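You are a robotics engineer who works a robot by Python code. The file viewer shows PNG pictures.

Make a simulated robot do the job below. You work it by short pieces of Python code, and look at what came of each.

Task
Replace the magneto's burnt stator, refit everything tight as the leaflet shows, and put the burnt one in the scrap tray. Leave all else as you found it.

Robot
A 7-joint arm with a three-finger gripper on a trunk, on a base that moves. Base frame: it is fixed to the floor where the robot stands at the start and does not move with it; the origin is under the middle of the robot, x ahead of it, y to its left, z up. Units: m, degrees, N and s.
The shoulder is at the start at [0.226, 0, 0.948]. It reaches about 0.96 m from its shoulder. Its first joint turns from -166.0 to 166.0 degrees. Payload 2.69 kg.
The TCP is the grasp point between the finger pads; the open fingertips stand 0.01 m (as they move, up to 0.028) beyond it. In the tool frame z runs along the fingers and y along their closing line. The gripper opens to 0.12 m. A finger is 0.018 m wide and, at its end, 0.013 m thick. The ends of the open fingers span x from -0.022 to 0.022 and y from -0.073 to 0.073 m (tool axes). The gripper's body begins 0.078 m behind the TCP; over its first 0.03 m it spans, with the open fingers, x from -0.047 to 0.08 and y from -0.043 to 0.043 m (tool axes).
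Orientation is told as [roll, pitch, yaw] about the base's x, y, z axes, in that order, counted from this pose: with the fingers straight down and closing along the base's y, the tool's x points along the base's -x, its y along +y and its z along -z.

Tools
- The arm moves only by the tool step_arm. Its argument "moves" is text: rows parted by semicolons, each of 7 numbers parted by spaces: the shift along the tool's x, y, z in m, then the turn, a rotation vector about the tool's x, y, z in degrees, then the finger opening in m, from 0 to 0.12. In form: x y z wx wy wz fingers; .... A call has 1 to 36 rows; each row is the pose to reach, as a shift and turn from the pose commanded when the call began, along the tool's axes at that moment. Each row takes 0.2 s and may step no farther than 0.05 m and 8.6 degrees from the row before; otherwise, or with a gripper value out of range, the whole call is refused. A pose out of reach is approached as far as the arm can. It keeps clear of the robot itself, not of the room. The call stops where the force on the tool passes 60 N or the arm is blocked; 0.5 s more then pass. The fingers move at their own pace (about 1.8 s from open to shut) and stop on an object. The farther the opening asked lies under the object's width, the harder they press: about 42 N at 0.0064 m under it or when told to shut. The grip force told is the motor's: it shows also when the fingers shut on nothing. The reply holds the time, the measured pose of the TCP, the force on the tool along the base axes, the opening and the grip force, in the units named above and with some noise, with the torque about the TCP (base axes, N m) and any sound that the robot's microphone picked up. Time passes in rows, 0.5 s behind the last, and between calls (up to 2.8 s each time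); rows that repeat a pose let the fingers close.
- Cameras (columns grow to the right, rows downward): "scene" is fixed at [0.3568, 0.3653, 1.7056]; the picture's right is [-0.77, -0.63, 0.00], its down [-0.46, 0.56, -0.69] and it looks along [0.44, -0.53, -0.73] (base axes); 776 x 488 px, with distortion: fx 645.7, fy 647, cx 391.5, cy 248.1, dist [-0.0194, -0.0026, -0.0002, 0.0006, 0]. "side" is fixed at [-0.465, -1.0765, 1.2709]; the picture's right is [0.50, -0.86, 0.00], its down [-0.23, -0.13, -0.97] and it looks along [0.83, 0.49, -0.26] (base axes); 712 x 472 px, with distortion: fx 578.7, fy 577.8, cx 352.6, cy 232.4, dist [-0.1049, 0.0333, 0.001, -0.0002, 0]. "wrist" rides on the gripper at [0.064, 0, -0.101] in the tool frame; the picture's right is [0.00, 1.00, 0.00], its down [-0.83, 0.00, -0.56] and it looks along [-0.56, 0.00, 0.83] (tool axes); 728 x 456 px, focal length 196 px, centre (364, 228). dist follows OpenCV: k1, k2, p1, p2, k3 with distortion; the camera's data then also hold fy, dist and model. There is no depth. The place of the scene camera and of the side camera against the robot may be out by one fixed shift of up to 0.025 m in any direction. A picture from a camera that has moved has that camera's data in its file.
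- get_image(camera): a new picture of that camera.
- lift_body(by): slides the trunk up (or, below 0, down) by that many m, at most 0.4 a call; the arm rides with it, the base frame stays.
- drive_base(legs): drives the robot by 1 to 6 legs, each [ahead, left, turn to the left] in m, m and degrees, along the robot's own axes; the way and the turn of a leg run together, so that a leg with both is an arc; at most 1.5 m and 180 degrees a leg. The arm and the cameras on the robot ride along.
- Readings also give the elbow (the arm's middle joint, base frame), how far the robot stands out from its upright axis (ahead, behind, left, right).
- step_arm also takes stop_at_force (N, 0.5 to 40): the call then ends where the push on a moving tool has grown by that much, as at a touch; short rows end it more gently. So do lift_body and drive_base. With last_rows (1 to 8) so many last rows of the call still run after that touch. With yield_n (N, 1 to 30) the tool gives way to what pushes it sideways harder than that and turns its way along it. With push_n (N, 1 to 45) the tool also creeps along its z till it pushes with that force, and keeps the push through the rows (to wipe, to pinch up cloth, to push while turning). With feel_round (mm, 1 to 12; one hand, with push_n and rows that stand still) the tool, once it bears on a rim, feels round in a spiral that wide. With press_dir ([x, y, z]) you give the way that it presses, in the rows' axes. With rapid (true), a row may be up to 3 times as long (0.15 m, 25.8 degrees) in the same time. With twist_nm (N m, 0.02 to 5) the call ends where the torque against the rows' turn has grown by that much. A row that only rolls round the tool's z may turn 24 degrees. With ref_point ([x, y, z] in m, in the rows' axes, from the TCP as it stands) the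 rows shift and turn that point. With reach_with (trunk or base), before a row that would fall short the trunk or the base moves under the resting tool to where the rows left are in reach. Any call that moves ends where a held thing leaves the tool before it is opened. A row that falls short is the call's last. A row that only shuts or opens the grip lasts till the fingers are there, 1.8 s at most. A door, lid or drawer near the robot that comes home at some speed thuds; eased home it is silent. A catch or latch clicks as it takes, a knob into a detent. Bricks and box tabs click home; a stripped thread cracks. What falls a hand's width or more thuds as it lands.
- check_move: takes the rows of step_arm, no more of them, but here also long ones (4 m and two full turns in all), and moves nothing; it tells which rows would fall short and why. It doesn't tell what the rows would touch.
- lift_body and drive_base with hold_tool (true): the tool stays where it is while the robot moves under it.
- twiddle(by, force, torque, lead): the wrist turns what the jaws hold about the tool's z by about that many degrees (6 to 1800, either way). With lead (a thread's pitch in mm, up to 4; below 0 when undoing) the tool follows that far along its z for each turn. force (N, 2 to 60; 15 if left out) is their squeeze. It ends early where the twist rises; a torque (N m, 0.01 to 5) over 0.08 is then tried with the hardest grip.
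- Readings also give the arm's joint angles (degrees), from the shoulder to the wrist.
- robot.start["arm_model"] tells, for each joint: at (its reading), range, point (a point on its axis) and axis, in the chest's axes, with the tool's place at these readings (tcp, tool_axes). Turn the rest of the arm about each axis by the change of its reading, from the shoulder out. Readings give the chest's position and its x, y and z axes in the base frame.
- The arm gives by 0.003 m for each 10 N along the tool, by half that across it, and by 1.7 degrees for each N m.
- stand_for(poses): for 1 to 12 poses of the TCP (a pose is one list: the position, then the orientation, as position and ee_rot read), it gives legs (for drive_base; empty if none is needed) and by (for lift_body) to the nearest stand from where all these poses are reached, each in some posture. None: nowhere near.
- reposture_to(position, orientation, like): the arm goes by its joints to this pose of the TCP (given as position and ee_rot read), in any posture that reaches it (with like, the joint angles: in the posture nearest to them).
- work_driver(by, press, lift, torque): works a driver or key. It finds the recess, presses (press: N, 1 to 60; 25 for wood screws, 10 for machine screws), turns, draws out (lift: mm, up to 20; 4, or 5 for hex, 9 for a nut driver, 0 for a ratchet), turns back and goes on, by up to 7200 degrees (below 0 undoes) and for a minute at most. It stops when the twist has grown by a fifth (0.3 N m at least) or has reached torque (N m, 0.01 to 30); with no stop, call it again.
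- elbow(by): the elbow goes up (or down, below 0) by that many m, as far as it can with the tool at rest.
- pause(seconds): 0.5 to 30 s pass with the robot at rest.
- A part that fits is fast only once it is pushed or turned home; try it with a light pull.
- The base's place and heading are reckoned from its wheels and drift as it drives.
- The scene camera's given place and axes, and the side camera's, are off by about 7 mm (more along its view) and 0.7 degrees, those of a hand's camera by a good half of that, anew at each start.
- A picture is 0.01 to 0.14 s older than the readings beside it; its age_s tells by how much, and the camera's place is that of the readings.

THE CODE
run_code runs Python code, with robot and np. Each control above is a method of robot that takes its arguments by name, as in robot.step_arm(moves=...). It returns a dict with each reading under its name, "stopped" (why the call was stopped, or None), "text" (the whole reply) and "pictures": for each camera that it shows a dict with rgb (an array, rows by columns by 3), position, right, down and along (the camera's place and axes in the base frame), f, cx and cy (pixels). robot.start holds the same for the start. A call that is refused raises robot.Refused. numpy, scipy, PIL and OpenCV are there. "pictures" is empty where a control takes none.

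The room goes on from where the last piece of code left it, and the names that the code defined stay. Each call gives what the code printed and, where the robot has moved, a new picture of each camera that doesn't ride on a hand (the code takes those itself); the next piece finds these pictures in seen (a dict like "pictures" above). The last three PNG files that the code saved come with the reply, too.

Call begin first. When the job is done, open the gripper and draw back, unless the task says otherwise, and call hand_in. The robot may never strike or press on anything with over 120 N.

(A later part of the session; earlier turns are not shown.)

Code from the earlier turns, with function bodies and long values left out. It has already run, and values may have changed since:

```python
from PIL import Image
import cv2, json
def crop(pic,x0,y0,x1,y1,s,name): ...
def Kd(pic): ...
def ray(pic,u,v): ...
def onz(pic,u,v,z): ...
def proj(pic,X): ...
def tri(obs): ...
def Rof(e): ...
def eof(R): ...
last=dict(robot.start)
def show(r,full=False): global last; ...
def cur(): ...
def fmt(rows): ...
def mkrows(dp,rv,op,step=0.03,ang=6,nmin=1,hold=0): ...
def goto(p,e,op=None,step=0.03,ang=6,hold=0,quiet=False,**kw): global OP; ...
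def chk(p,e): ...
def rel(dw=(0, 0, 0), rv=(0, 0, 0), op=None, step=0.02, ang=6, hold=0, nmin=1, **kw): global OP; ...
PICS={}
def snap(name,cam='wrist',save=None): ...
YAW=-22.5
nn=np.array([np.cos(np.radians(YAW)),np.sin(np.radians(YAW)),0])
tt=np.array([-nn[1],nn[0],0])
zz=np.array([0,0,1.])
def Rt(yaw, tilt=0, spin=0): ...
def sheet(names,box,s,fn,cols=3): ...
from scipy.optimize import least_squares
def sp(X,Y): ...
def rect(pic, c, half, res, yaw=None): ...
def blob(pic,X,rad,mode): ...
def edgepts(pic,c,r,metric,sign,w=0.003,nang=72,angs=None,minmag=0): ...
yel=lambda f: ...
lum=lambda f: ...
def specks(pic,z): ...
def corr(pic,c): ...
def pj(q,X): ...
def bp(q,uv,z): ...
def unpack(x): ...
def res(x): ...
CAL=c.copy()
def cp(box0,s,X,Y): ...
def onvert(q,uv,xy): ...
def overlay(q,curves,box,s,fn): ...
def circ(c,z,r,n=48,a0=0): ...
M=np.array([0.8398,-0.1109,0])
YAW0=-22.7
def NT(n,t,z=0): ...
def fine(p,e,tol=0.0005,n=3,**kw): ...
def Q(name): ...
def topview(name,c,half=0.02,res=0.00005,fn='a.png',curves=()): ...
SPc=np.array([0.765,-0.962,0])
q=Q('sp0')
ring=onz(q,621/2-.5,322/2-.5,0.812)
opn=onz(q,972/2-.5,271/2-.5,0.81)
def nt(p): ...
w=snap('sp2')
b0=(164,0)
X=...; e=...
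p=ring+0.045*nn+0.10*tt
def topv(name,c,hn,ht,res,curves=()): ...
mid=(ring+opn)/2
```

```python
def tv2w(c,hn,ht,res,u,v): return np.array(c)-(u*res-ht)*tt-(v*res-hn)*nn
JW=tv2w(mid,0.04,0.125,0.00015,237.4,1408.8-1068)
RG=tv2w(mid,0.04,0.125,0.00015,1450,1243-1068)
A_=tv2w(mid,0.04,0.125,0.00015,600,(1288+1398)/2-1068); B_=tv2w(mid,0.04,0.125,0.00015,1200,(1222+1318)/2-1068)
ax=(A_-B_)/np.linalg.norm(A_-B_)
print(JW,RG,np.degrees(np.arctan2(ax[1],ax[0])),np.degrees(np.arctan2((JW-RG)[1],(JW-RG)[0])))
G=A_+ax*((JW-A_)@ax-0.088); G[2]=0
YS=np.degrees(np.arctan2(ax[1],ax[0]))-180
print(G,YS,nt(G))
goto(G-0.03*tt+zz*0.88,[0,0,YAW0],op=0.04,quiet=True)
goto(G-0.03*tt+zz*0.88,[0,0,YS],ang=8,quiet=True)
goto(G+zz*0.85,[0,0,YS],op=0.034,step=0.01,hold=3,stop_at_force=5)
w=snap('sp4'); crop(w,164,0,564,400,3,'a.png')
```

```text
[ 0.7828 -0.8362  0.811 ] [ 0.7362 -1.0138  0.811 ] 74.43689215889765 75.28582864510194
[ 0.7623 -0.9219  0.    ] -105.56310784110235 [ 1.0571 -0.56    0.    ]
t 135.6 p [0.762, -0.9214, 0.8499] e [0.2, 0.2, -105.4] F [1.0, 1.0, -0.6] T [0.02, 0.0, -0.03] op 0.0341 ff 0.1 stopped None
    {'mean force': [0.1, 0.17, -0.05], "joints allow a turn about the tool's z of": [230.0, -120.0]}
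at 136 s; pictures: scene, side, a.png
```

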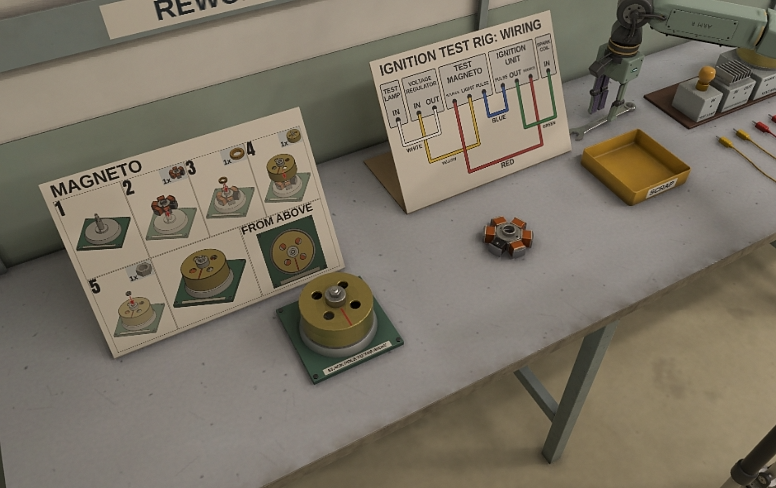

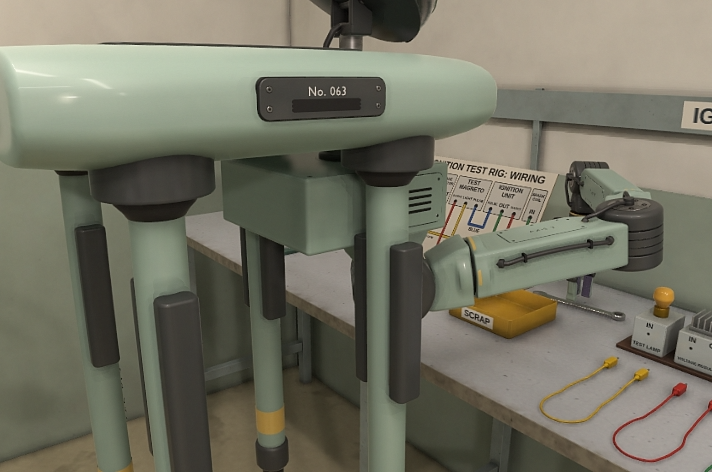

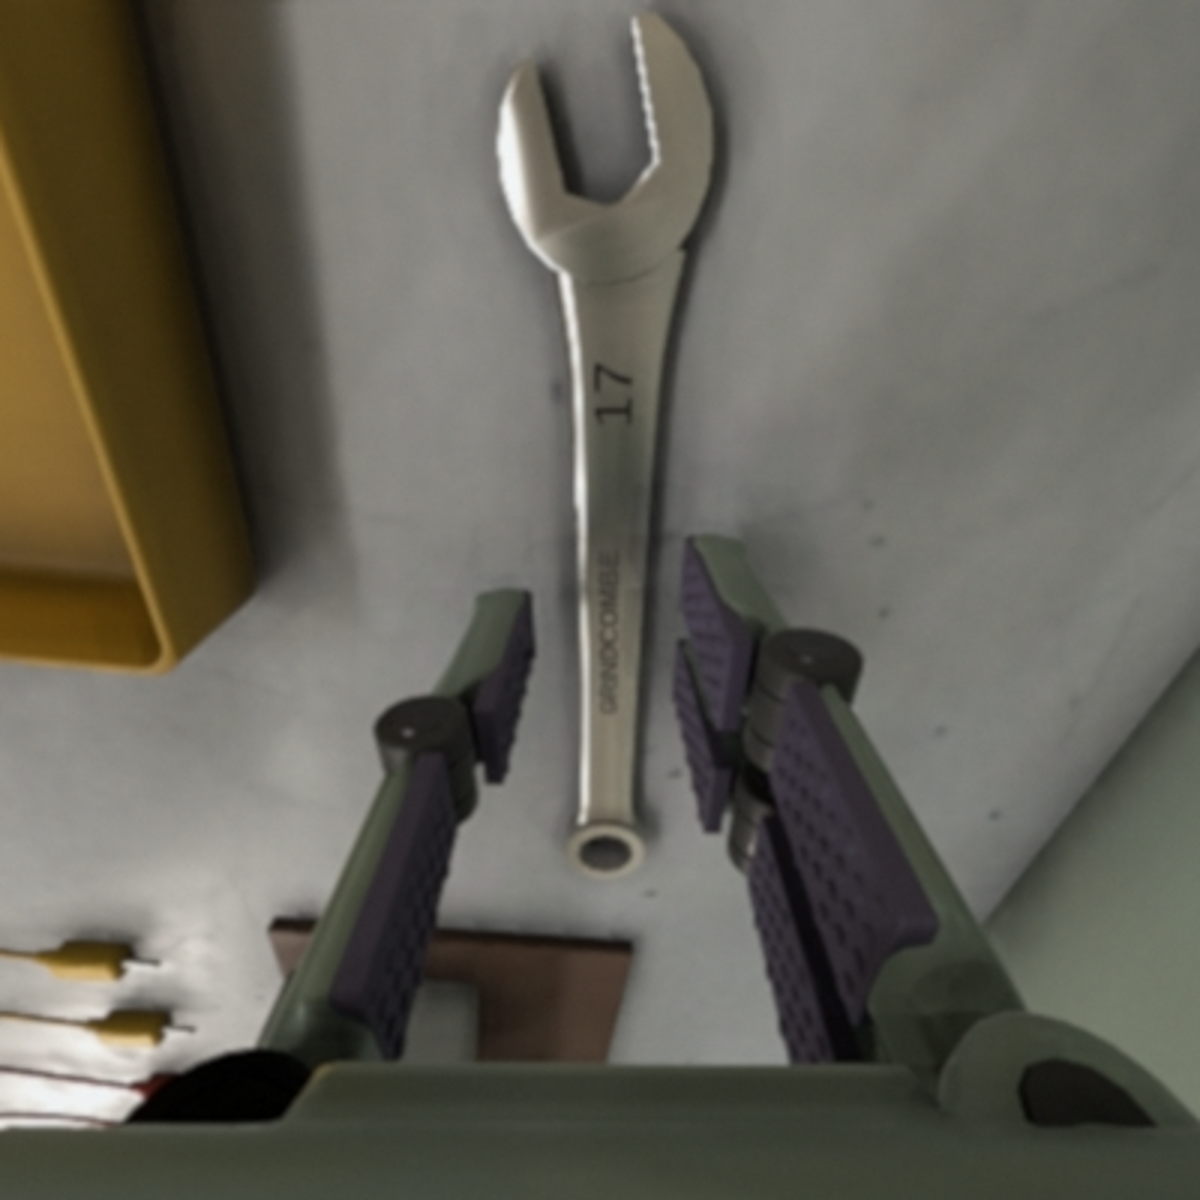

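```python
ty=cur()[1][:,1]
G2=G+0.0008*ty
goto(G2+zz*0.834,[0,0,YS],op=0.03,step=0.004,hold=1,stop_at_force=4)
rel((0,0,-0.01),step=0.001,stop_at_force=3)
snap('sp_home')
rel((0,0,0.0008),hold=2)
rel(op=0.015,hold=4)
rel(op=0.0,hold=4)
SPHOME=(np.array(last['position']),np.array(last['ee_rot']))
snap('sp5')
rel((0,0,0.03),step=0.005,hold=4)
snap('sp6')
sheet(['sp_home','sp5','sp6'],(294,0,434,330),4,'a.png',3)
```

```text
t 137.1 p [0.7626, -0.9214, 0.8339] e [0.0, -0.1, -105.2] F [0.0, -0.1, -0.8] T [0.01, 0.0, 0.01] op 0.0301 ff 0.1 stopped None
    {"joints allow a turn about the tool's z of": [230.0, -120.0]}
t 139.4 p [0.7622, -0.9223, 0.8278] e [0.0, -0.1, -105.2] F [0.3, 0.5, 1.0] T [0.0, -0.02, -0.02] op 0.0301 ff 0.1 stopped stopped in row 9: the force on the tool changed by as much as was asked; the commanded pose now lies on the row's line, as far along as the tool got
    {"joints allow a turn about the tool's z of": [230.0, -120.0], 'stopped in row 9': "the force on the tool changed by as much as was asked; the commanded pose now lies on the row's line, as far along as the tool got"}
t 140.0 p [0.7622, -0.9223, 0.8278] e [0.0, -0.1, -105.2] F [0.2, 0.3, -0.4] T [-0.02, 0.0, 0.0] op 0.0301 ff 0.1 stopped None
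    {'mean force': [0.03, -0.04, 0.15], "joints allow a turn about the tool's z of": [230.0, -120.0]}
t 141.4 p [0.7622, -0.9217, 0.8301] e [0.0, -0.1, -105.2] F [-0.1, -0.3, -0.3] T [0.0, 0.0, -0.02] op 0.018 ff 16.2 stopped None
    {'mean force': [-0.04, 0.14, -0.14], "joints allow a turn about the tool's z of": [230.0, -120.0]}
t 142.8 p [0.7623, -0.9217, 0.8301] e [0.0, -0.1, -105.2] F [0.8, -0.5, 0.2] T [0.02, 0.01, -0.03] op 0.018 ff 42.1 stopped None
    {'mean force': [0.23, 0.03, 0.15], "joints allow a turn about the tool's z of": [230.0, -120.0]}
t 144.9 p [0.7629, -0.9221, 0.8596] e [0.0, -0.1, -105.2] F [0.4, -0.1, -0.8] T [0.02, 0.02, 0.0] op 0.018 ff 41.9 stopped None
    {'mean force': [-0.07, -0.26, -1.42], "joints allow a turn about the tool's z of": [230.0, -120.0]}
at 145 s; pictures: scene, side, a.png
```

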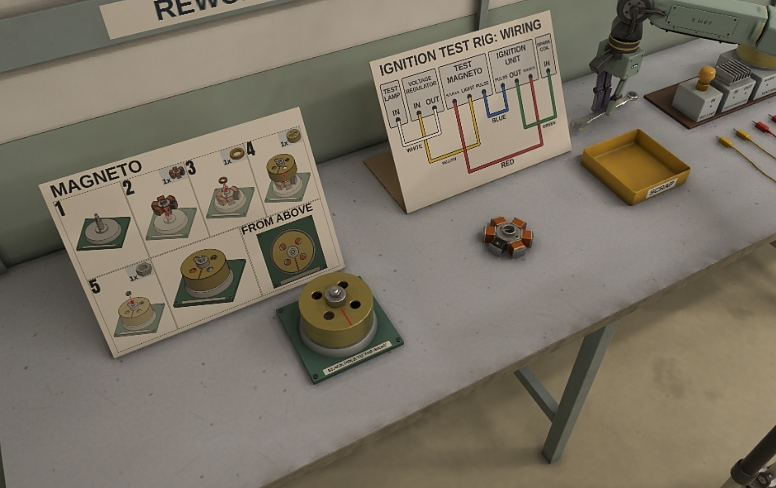

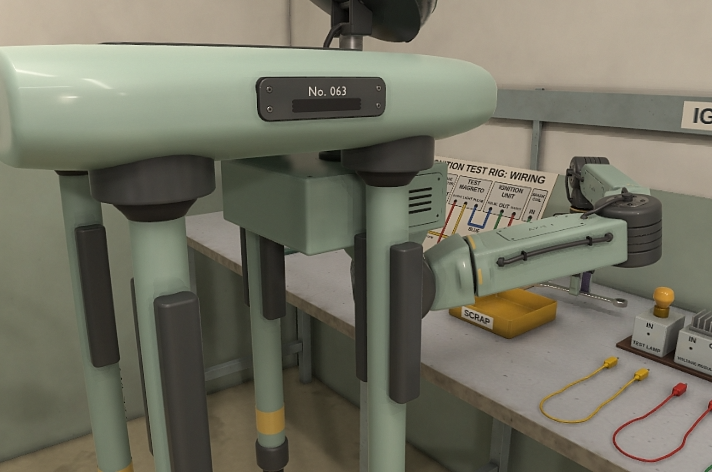

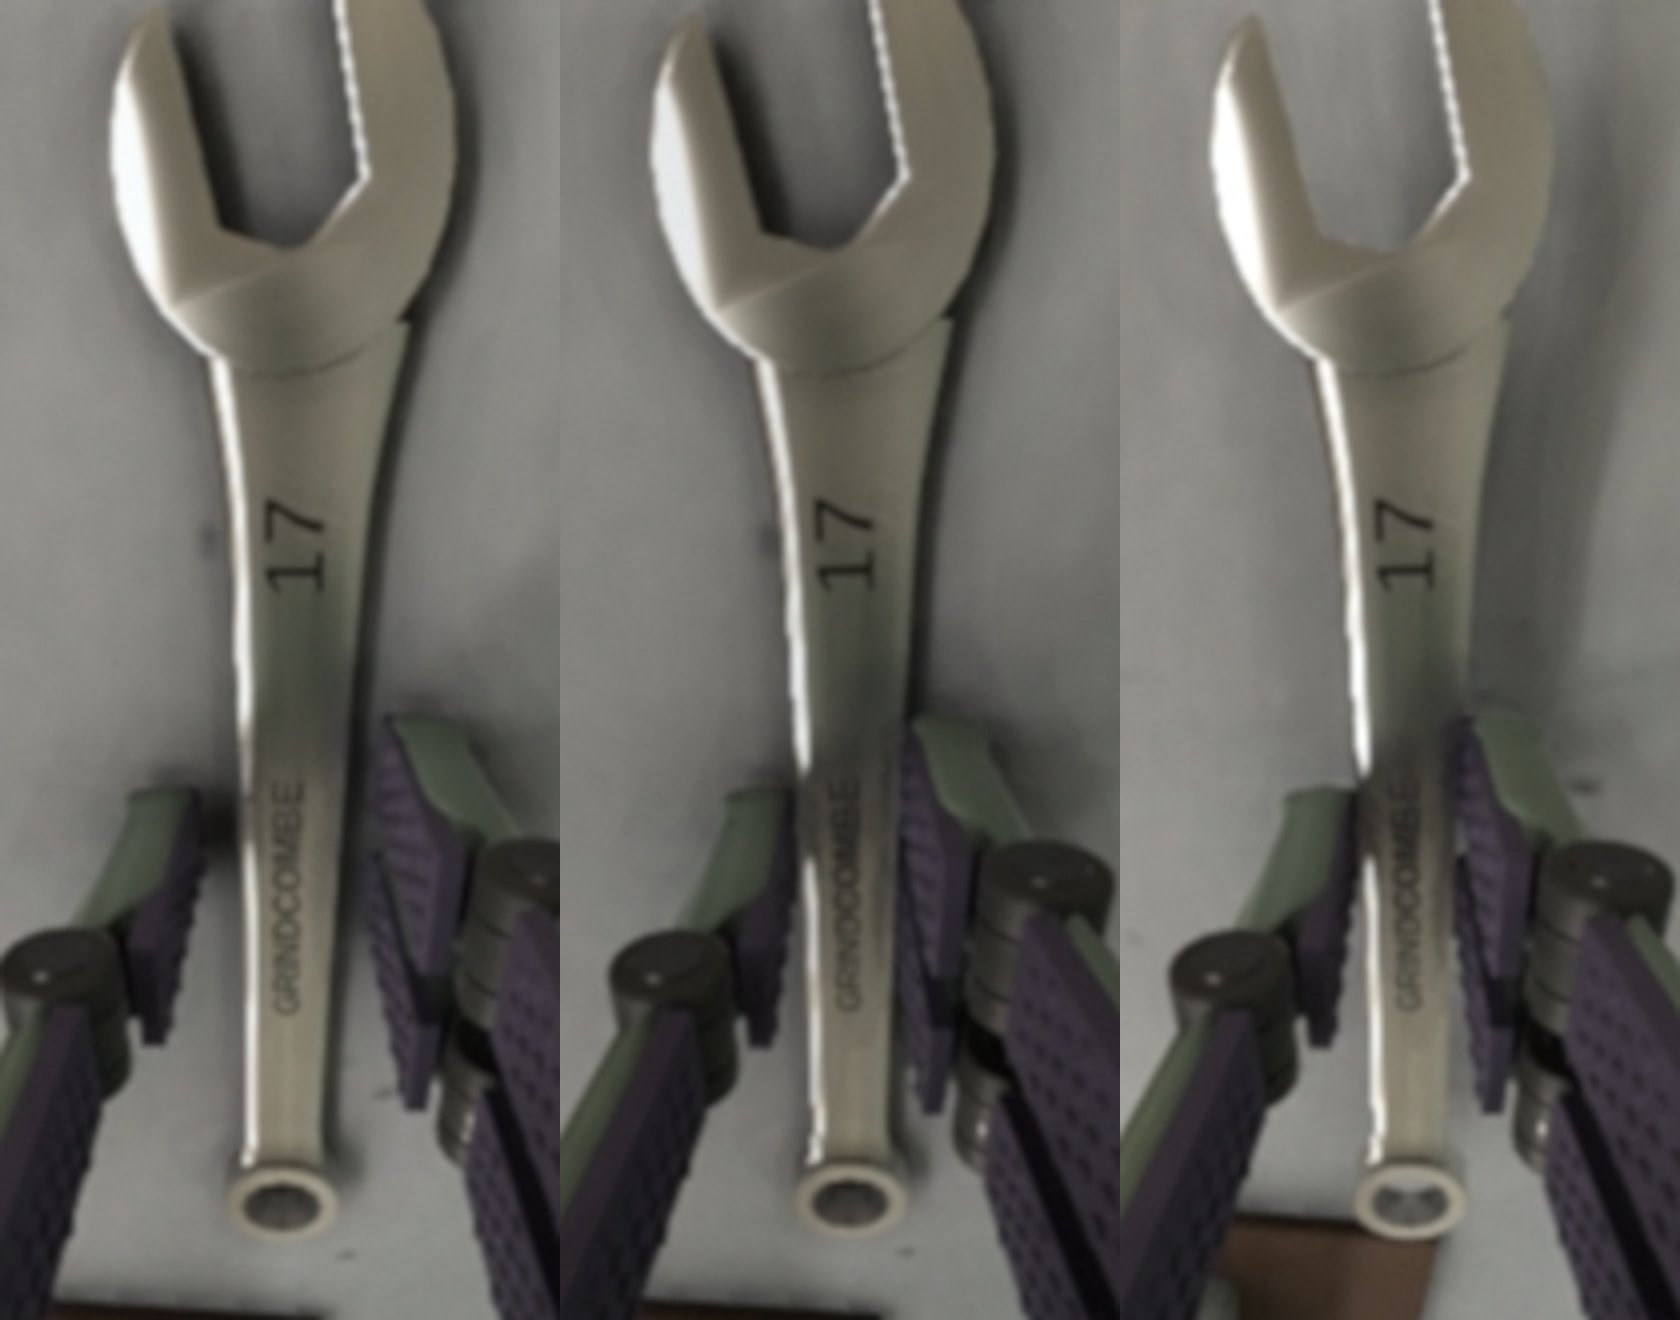

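```python
goto(G2-0.03*tt-0.02*nn+zz*0.92,[0,0,YS],step=0.02,quiet=True)
goto(NT(0.85,-0.59,1.03),[0,0,YS],step=0.025)
r=show(robot.drive_base(legs=[[-0.13,0,0],[0,0.68,0]]),True)
```

```text
t 148.5 p [0.5602, -0.8712, 1.0294] e [0.1, 0.1, -105.7] F [0.5, -0.8, -0.1] T [-0.01, 0.02, -0.02] op 0.018 ff 41.7 stopped None
    {"joints allow a turn about the tool's z of": [210.0, -140.0]}
time: 154.9
position: [0.6923, -0.1955, 1.0284]
ee_rot: [0.2, -0.1, -104.8]
force: [0.7, 0.2, -0.1]
torque: [-0.04, 0.01, 0.0]
opening: 0.018
finger_force: 41.8
joint angles: [59.0, 112.2, -63.0, 111.9, -58.7, 104.5, -34.2]
elbow: [0.4127, -0.3954, 1.1556]
trunk travel left (down, up): [-0.583, 0.03]
robot x, y, heading: [0.1167, 0.0022, -21.2]
stands out: [0.657, 0.306, 0.306, 0.331]
chest position: [0.2326, -0.043, 1.0046]
chest axes: [[0.9314, -0.3641, -0.0001], [0.3641, 0.9314, -0.0004], [0.0002, 0.0003, 1.0]]
at 155 s; pictures: scene, side
```

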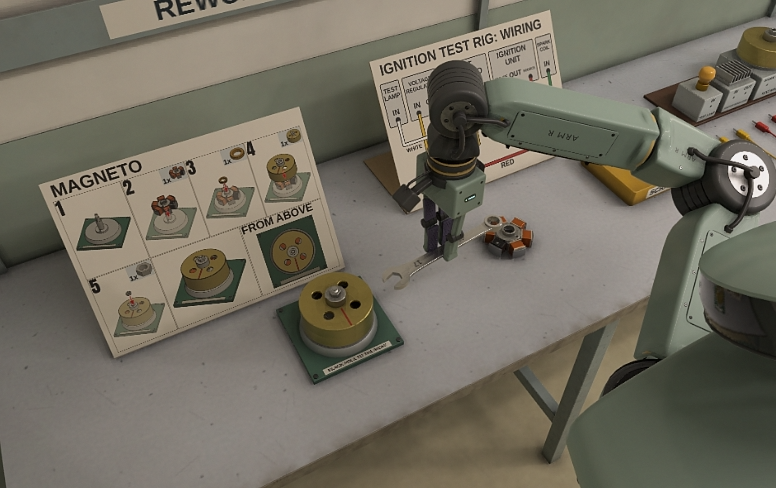

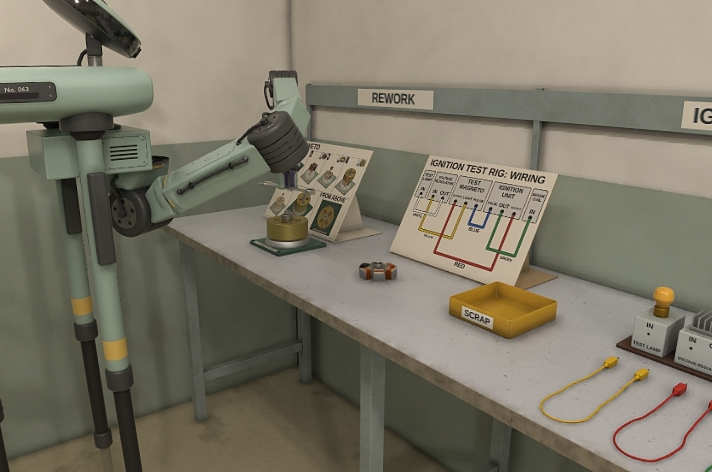

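```python
def fitcirc(name,c,r,metric=yel,sign=-1,w=0.008,far=True,free_r=False,minmag=1.0,angs=None):
    q=Q(name); c=np.array(c,float)
    for ww in [w,w/2,0.002]:
        E=edgepts(q,c,r,metric,sign,w=ww,minmag=minmag*ww/0.008,angs=angs)
        X=bp(q,E[:,:2],c[2])
        if far: X=X[((q['position']-X)[:,:2]*(X-c)[:,:2]).sum(1)<0.0002]
        f=(lambda x:np.linalg.norm(X[:,:2]-x[:2],axis=1)-(x[2] if free_r else r))
        s=least_squares(f,np.r_[c[:2],r] if free_r else c[:2],loss='cauchy',f_scale=0.0004,x_scale=0.001)
        c[:2]=s.x[:2]
        if free_r: r=s.x[2]
    return c,r,len(X),np.median(np.abs(s.fun))
goto(M+zz*1.02,[0,0,YS],quiet=True)
goto(M-0.02*tt+zz*0.97,[0,0,YS],hold=3)
snap('r0'); crop(PICS['r0'],164,0,564,400,3,'a.png')
print(fitcirc('r0',M+0.879*zz,0.0597,w=0.015))
```

```text
t 157.6 p [0.831, -0.1286, 0.9705] e [-0.3, 0.0, -105.8] F [-0.5, 0.0, -1.1] T [0.02, -0.02, -0.01] op 0.018 ff 42.0 stopped None
    {'mean force': [0.09, -0.19, -1.62], "joints allow a turn about the tool's z of": [210.0, -140.0]}
(array([ 0.8246, -0.0929,  0.879 ]), 0.0597, 54, np.float64(0.00021783491515520864))
at 158 s; pictures: scene, side, a.png
```

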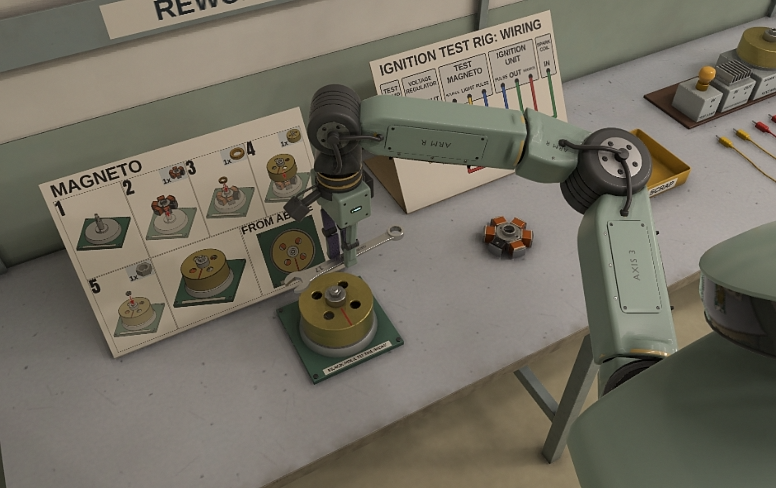

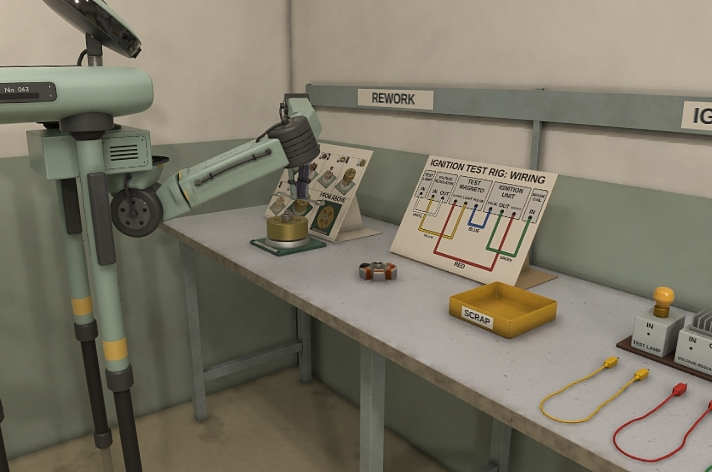

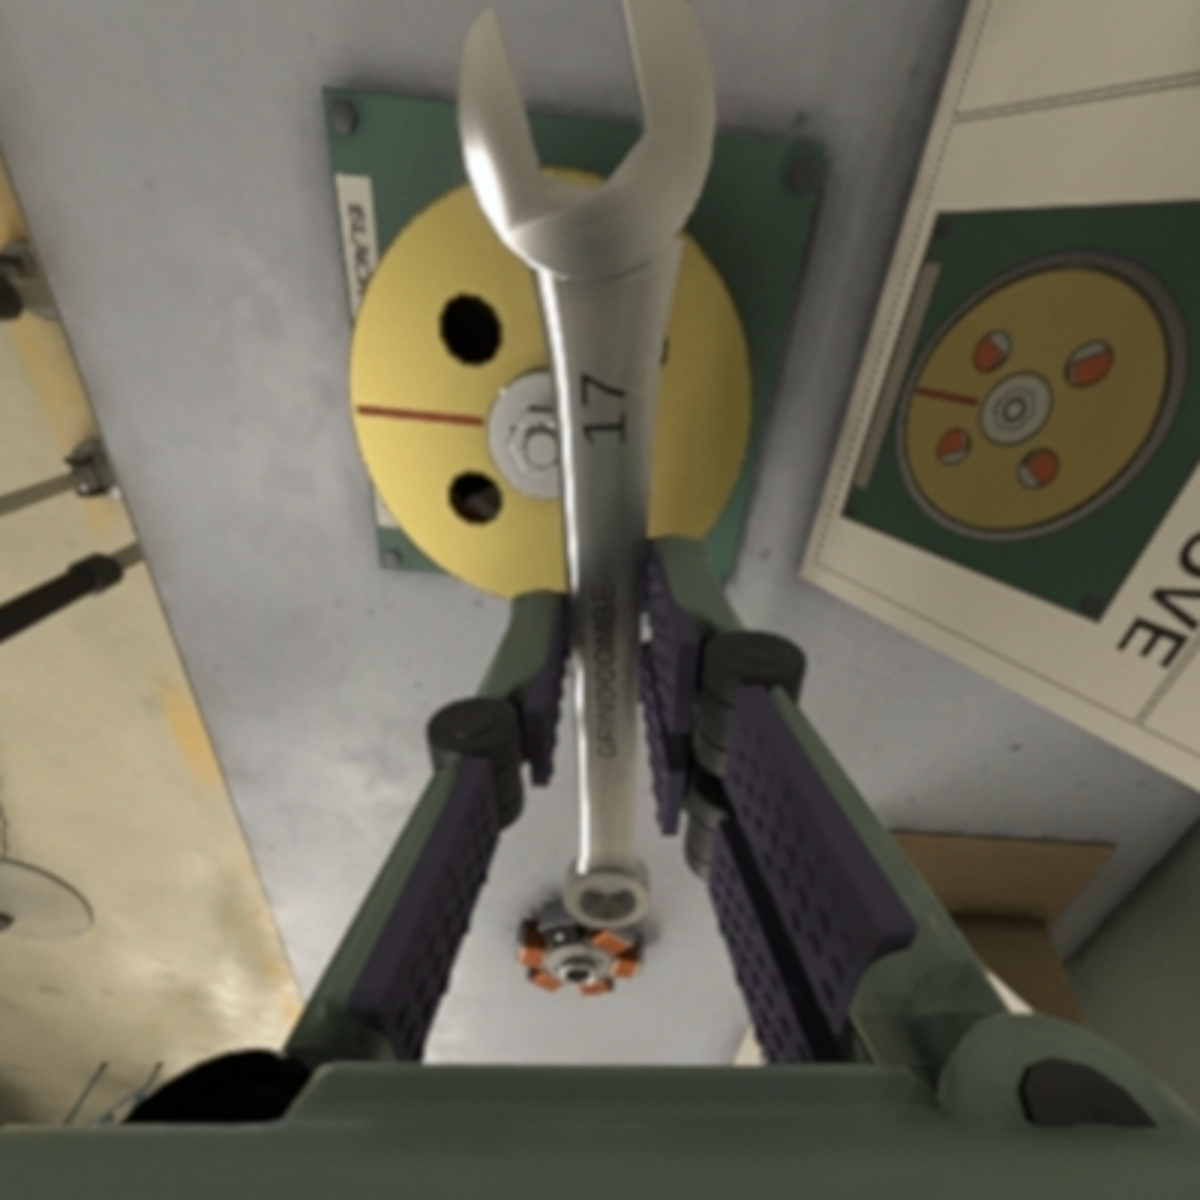

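```python
M=np.array([0.8246,-0.0929,0])
q=Q('r0'); b0=(164,0)
a=onz(q,*cp(b0,3,343,117),0.815); b=onz(q,*cp(b0,3,802,173),0.815); c_=onz(q,*cp(b0,3,392,558),0.815)
print(np.degrees(np.arctan2((b-a)[1],(b-a)[0])),np.linalg.norm(b-a),np.degrees(np.arctan2((a-c_)[1],(a-c_)[0]))-90,np.linalg.norm(a-c_),(b+c_)/2)
# camera in tool frame
def toolcam():
    B=[];Pp=[]
    for n,p in PICS.items():
        if p['f']<300 and n[0] in 'cdn':
            R=Rof(p['e']); B.append(R.T@np.stack([p['right'],p['down'],p['along']],1)); Pp.append(R.T@(p['position']-p['tcp']))
    B=np.median(B,0);Pp=np.median(Pp,0)
    return corr(dict(position=Pp,right=B[:,0],down=B[:,1],along=B[:,2],f=196.1,cx=364.,cy=228.),CAL)
TC=toolcam(); print(TC)
def intool(uv,z): return bp(TC,np.array(uv,float),z)
zt_=0.0192
pts=[cp(b0,3,*x) for x in [(541,177),(600,186),(645,133),(494,10),(626,0)]]
JP=intool(pts,zt_); print(JP)
print('gap',np.linalg.norm(JP[0]-JP[2]),[np.degrees(np.arctan2(d[1],d[0])) for d in (JP[3]-JP[0],JP[4]-JP[2])])
def toolview(name,c,hx,hy,res,curves=()):
    gx=np.arange(-hx,hx,res); gy=np.arange(-hy,hy,res)
    a,b=np.meshgrid(gy,gx)
    X=np.stack([c[0]-b,c[1]+a,np.full(a.shape,c[2])],-1)
    uv=pj(TC,X.reshape(-1,3)).reshape(a.shape+(2,)).astype(np.float32)
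    im=np.ascontiguousarray(cv2.remap(PICS[name]['rgb'],uv[...,0],uv[...,1],cv2.INTER_CUBIC))
    for cv_ in curves:
        d=np.array(cv_)-np.array(c); uv=np.stack([(d[:,1]+hy)/res,(-d[:,0]+hx)/res],1)
        cv2.polylines(im,[np.round(uv*8).astype(np.int32)],False,(0,255,255),1,cv2.LINE_AA,3)
    return im
Image.fromarray(np.hstack([toolview(n,(0.08,0,zt_),0.022,0.022,0.00005) for n in ('sp5','r0')])).save('a.png')
```

```text
-20.921156944673065 0.14816766108622703 -20.881225755832432 0.14722116712240169 [ 0.8246 -0.0926  0.815 ]
{'position': array([ 0.0673, -0.0007, -0.1008]), 'right': array([0.002, 1.   , 0.002]), 'down': array([-0.8304,  0.0028, -0.5572]), 'along': array([-0.5572, -0.0005,  0.8304]), 'f': np.float64(196.58703353601965), 'cx': 364.0, 'cy': 228.0}
[[ 0.0818 -0.0104  0.0192]
 [ 0.0807 -0.0012  0.0192]
 [ 0.0869  0.0056  0.0192]
 [ 0.0994 -0.0159  0.0192]
 [ 0.1004  0.0024  0.0192]]
gap 0.016720295279304215 [np.float64(-17.432082422124296), np.float64(-13.300159002330416)]
at 158 s; pictures: a.png
```

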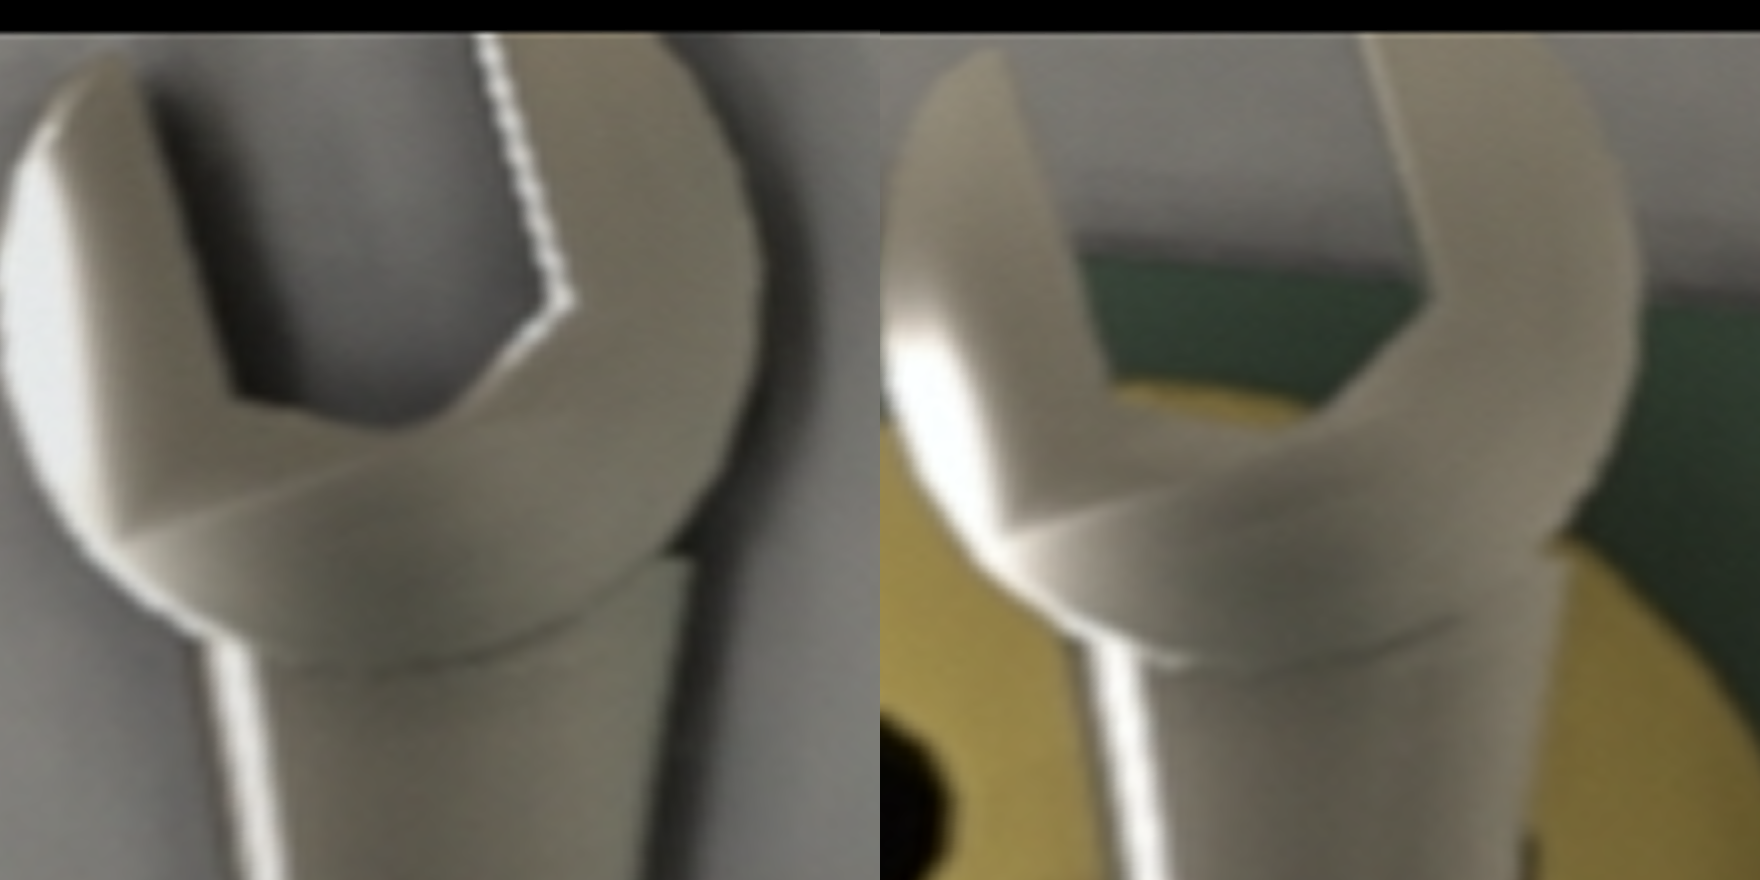

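```python
def setyaw(y):
    global YAW,YAW0,nn,tt
    YAW=YAW0=y; nn=np.array([np.cos(np.radians(y)),np.sin(np.radians(y)),0]); tt=np.array([-nn[1],nn[0],0])
setyaw(-20.9)
JC=np.array([0.0901,-0.0036,0]); JA=16.5
def dirv(a): return np.array([np.cos(np.radians(a)),np.sin(np.radians(a)),0])
def jawpose(ang,back,z):
    yaw=ang-180-JA
    p=M-Rof([0,0,yaw])@JC-back*dirv(ang); p[2]=z
    return p,[0,0,yaw]
NA=-21.5
p,e=jawpose(NA,0.0,0.97)
goto(p,[0,0,-160],ang=7,quiet=True)
goto(p,e,ang=7,quiet=True)
p,e=jawpose(NA,0.0,0.942)
goto(p,e,step=0.007,hold=2,stop_at_force=4)
fine(p,e)
print(last['joint angles'])
snap('j0')
zn=last['position'][2]-0.903
Image.fromarray(np.hstack([toolview('j0',(0.085,0,zt_),0.022,0.022,0.00005),toolview('j0',(0.085,0,zn),0.022,0.022,0.00005)])).save('a.png')
```

```text
t 163.5 p [0.7514, -0.0384, 0.9444] e [0.0, -0.2, 142.1] F [0.5, 0.1, -1.4] T [-0.02, -0.01, -0.01] op 0.018 ff 41.4 stopped None
    {'mean force': [-0.11, 0.26, -1.26], "joints allow a turn about the tool's z of": [80.0, -270.0]}
t 165.6 p [0.7503, -0.0399, 0.9419] e [-0.5, -0.1, 141.6] F [0.6, -0.4, -1.3] T [-0.02, 0.04, 0.01] op 0.018 ff 41.7 stopped None
    {'mean force': [0.2, -0.12, -0.64], "joints allow a turn about the tool's z of": [80.0, -270.0]}
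[34.3, 111.2, -77.1, 112.4, -65.5, 92.7, 98.2]
at 166 s; pictures: scene, side, a.png
```

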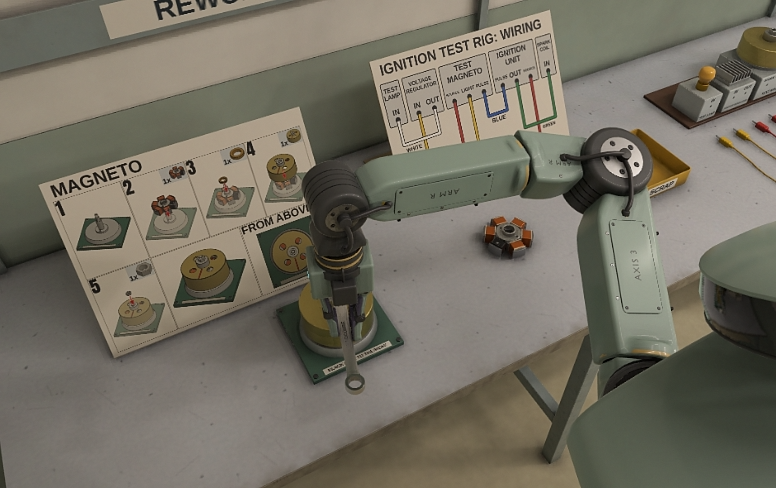

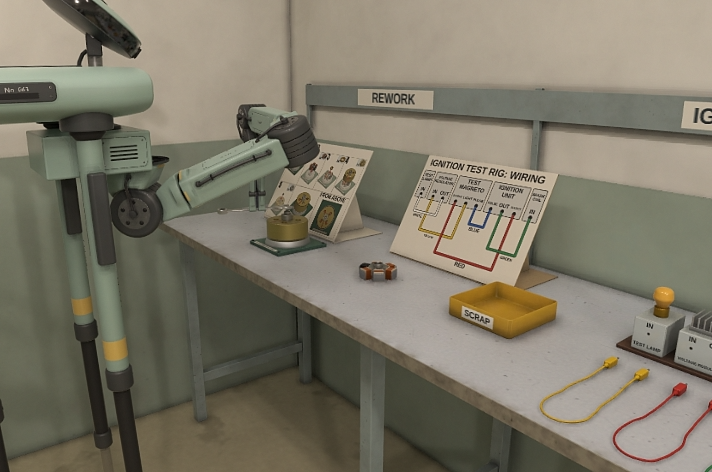

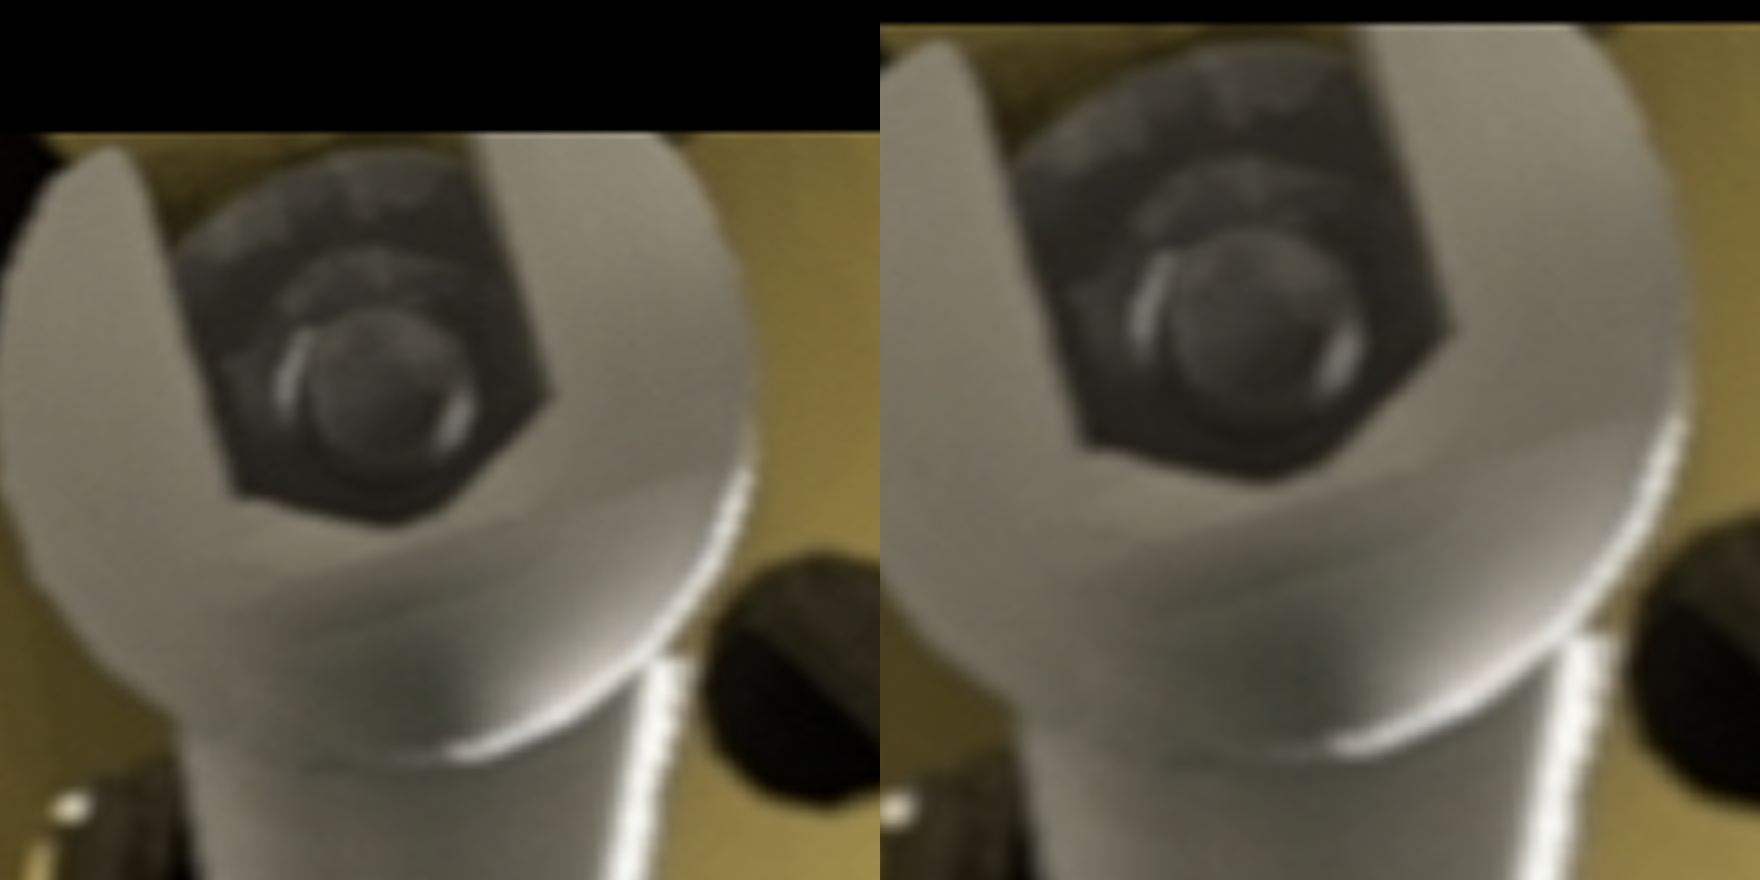

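```python
JC=np.array([0.0901,-0.0036,0])
p,e=jawpose(NA,0.023,0.942); goto(p,e,step=0.008,quiet=True)
p,e=jawpose(NA,0.023,0.9232); goto(p,e,step=0.002,hold=2,stop_at_force=3)
fine(p,e,tol=0.0007,stop_at_force=3)
p,e=jawpose(NA,0.018,0.9232); goto(p,e,step=0.001,hold=2,stop_at_force=3)
snap('j1')
crop(PICS['j1'],294,0,434,120,8,'a.png')
```

```text
t 169.4 p [0.7285, -0.0326, 0.9217] e [0.2, 0.5, 142.1] F [0.1, 0.4, 0.2] T [-0.07, -0.09, 0.05] op 0.018 ff 41.7 stopped None
    {'mean force': [-0.19, 0.31, 0.24], "joints allow a turn about the tool's z of": [70.0, -280.0]}
t 171.0 p [0.7298, -0.0323, 0.9233] e [-0.1, 0.3, 142.0] F [0.3, 1.2, 1.5] T [-0.1, -0.13, 0.07] op 0.018 ff 41.5 stopped None
    {'mean force': [0.41, 0.99, 0.45], "joints allow a turn about the tool's z of": [70.0, -280.0]}
t 172.5 p [0.7325, -0.0325, 0.9223] e [0.0, 0.3, 141.6] F [0.4, -0.8, 0.1] T [-0.03, -0.05, 0.02] op 0.018 ff 42.2 stopped stopped in row 5: the force on the tool changed by as much as was asked; the commanded pose now lies on the row's line, as far along as the tool got
    {"joints allow a turn about the tool's z of": [70.0, -280.0], 'stopped in row 5': "the force on the tool changed by as much as was asked; the commanded pose now lies on the row's line, as far along as the tool got"}
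at 172 s; pictures: scene, side, a.png
```

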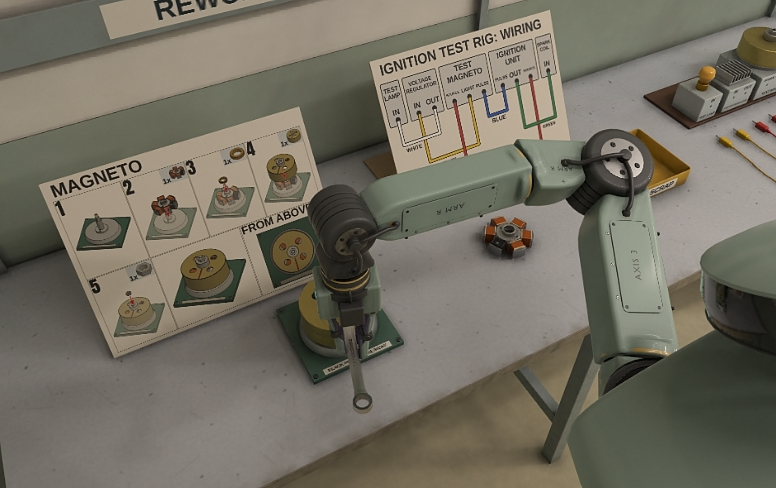

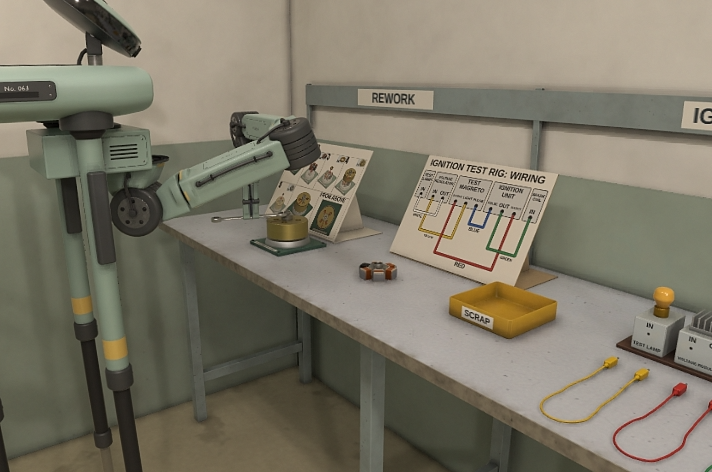

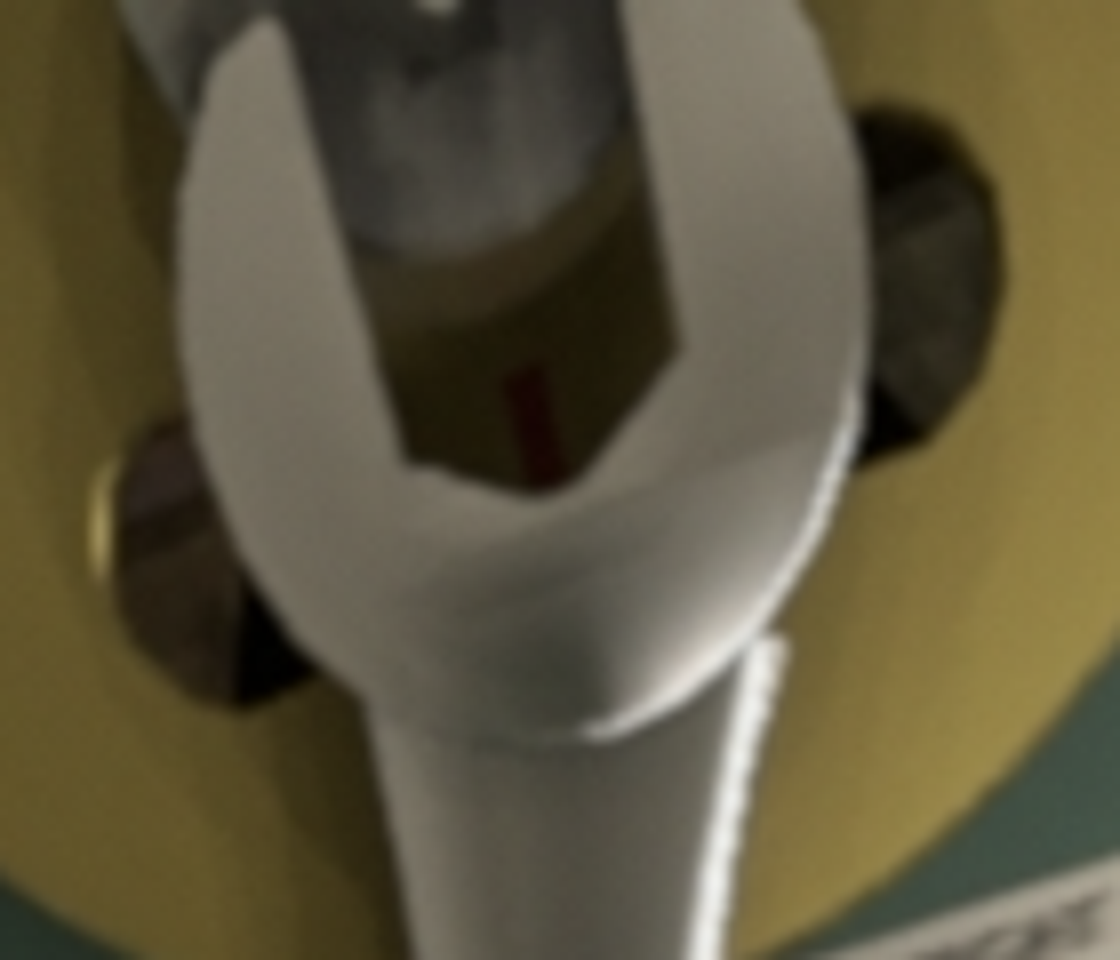

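```python
rel((0,0,0.001),hold=4)
snap('j2')
def hexc(c,z,ang,r=0.0098):
    return np.array([[c[0],c[1],z]+r*dirv(ang+60*k) for k in range(7)])
def magcurves(na):
    return [circ(M,0.895,0.017),hexc(M,0.903,na),hexc(M,0.895,na),circ(M,0.909,0.004)]+[circ(M+0.0326*dirv(YAW+45+90*k),0.879,0.008) for k in range(4)]
overlay(Q('j2'),magcurves(NA),(294,0,434,120),8,'a.png')
print(nt(M-np.array(last['position'])))
```

```text
t 173.5 p [0.733, -0.0322, 0.9222] e [-0.1, 0.1, 141.6] F [-0.1, -0.4, 1.0] T [-0.14, -0.09, 0.01] op 0.018 ff 41.6 stopped None
    {'mean force': [0.02, -0.21, 0.25], "joints allow a turn about the tool's z of": [70.0, -280.0]}
[ 0.1072 -0.024  -0.9222]
at 174 s; pictures: scene, side, a.png
```

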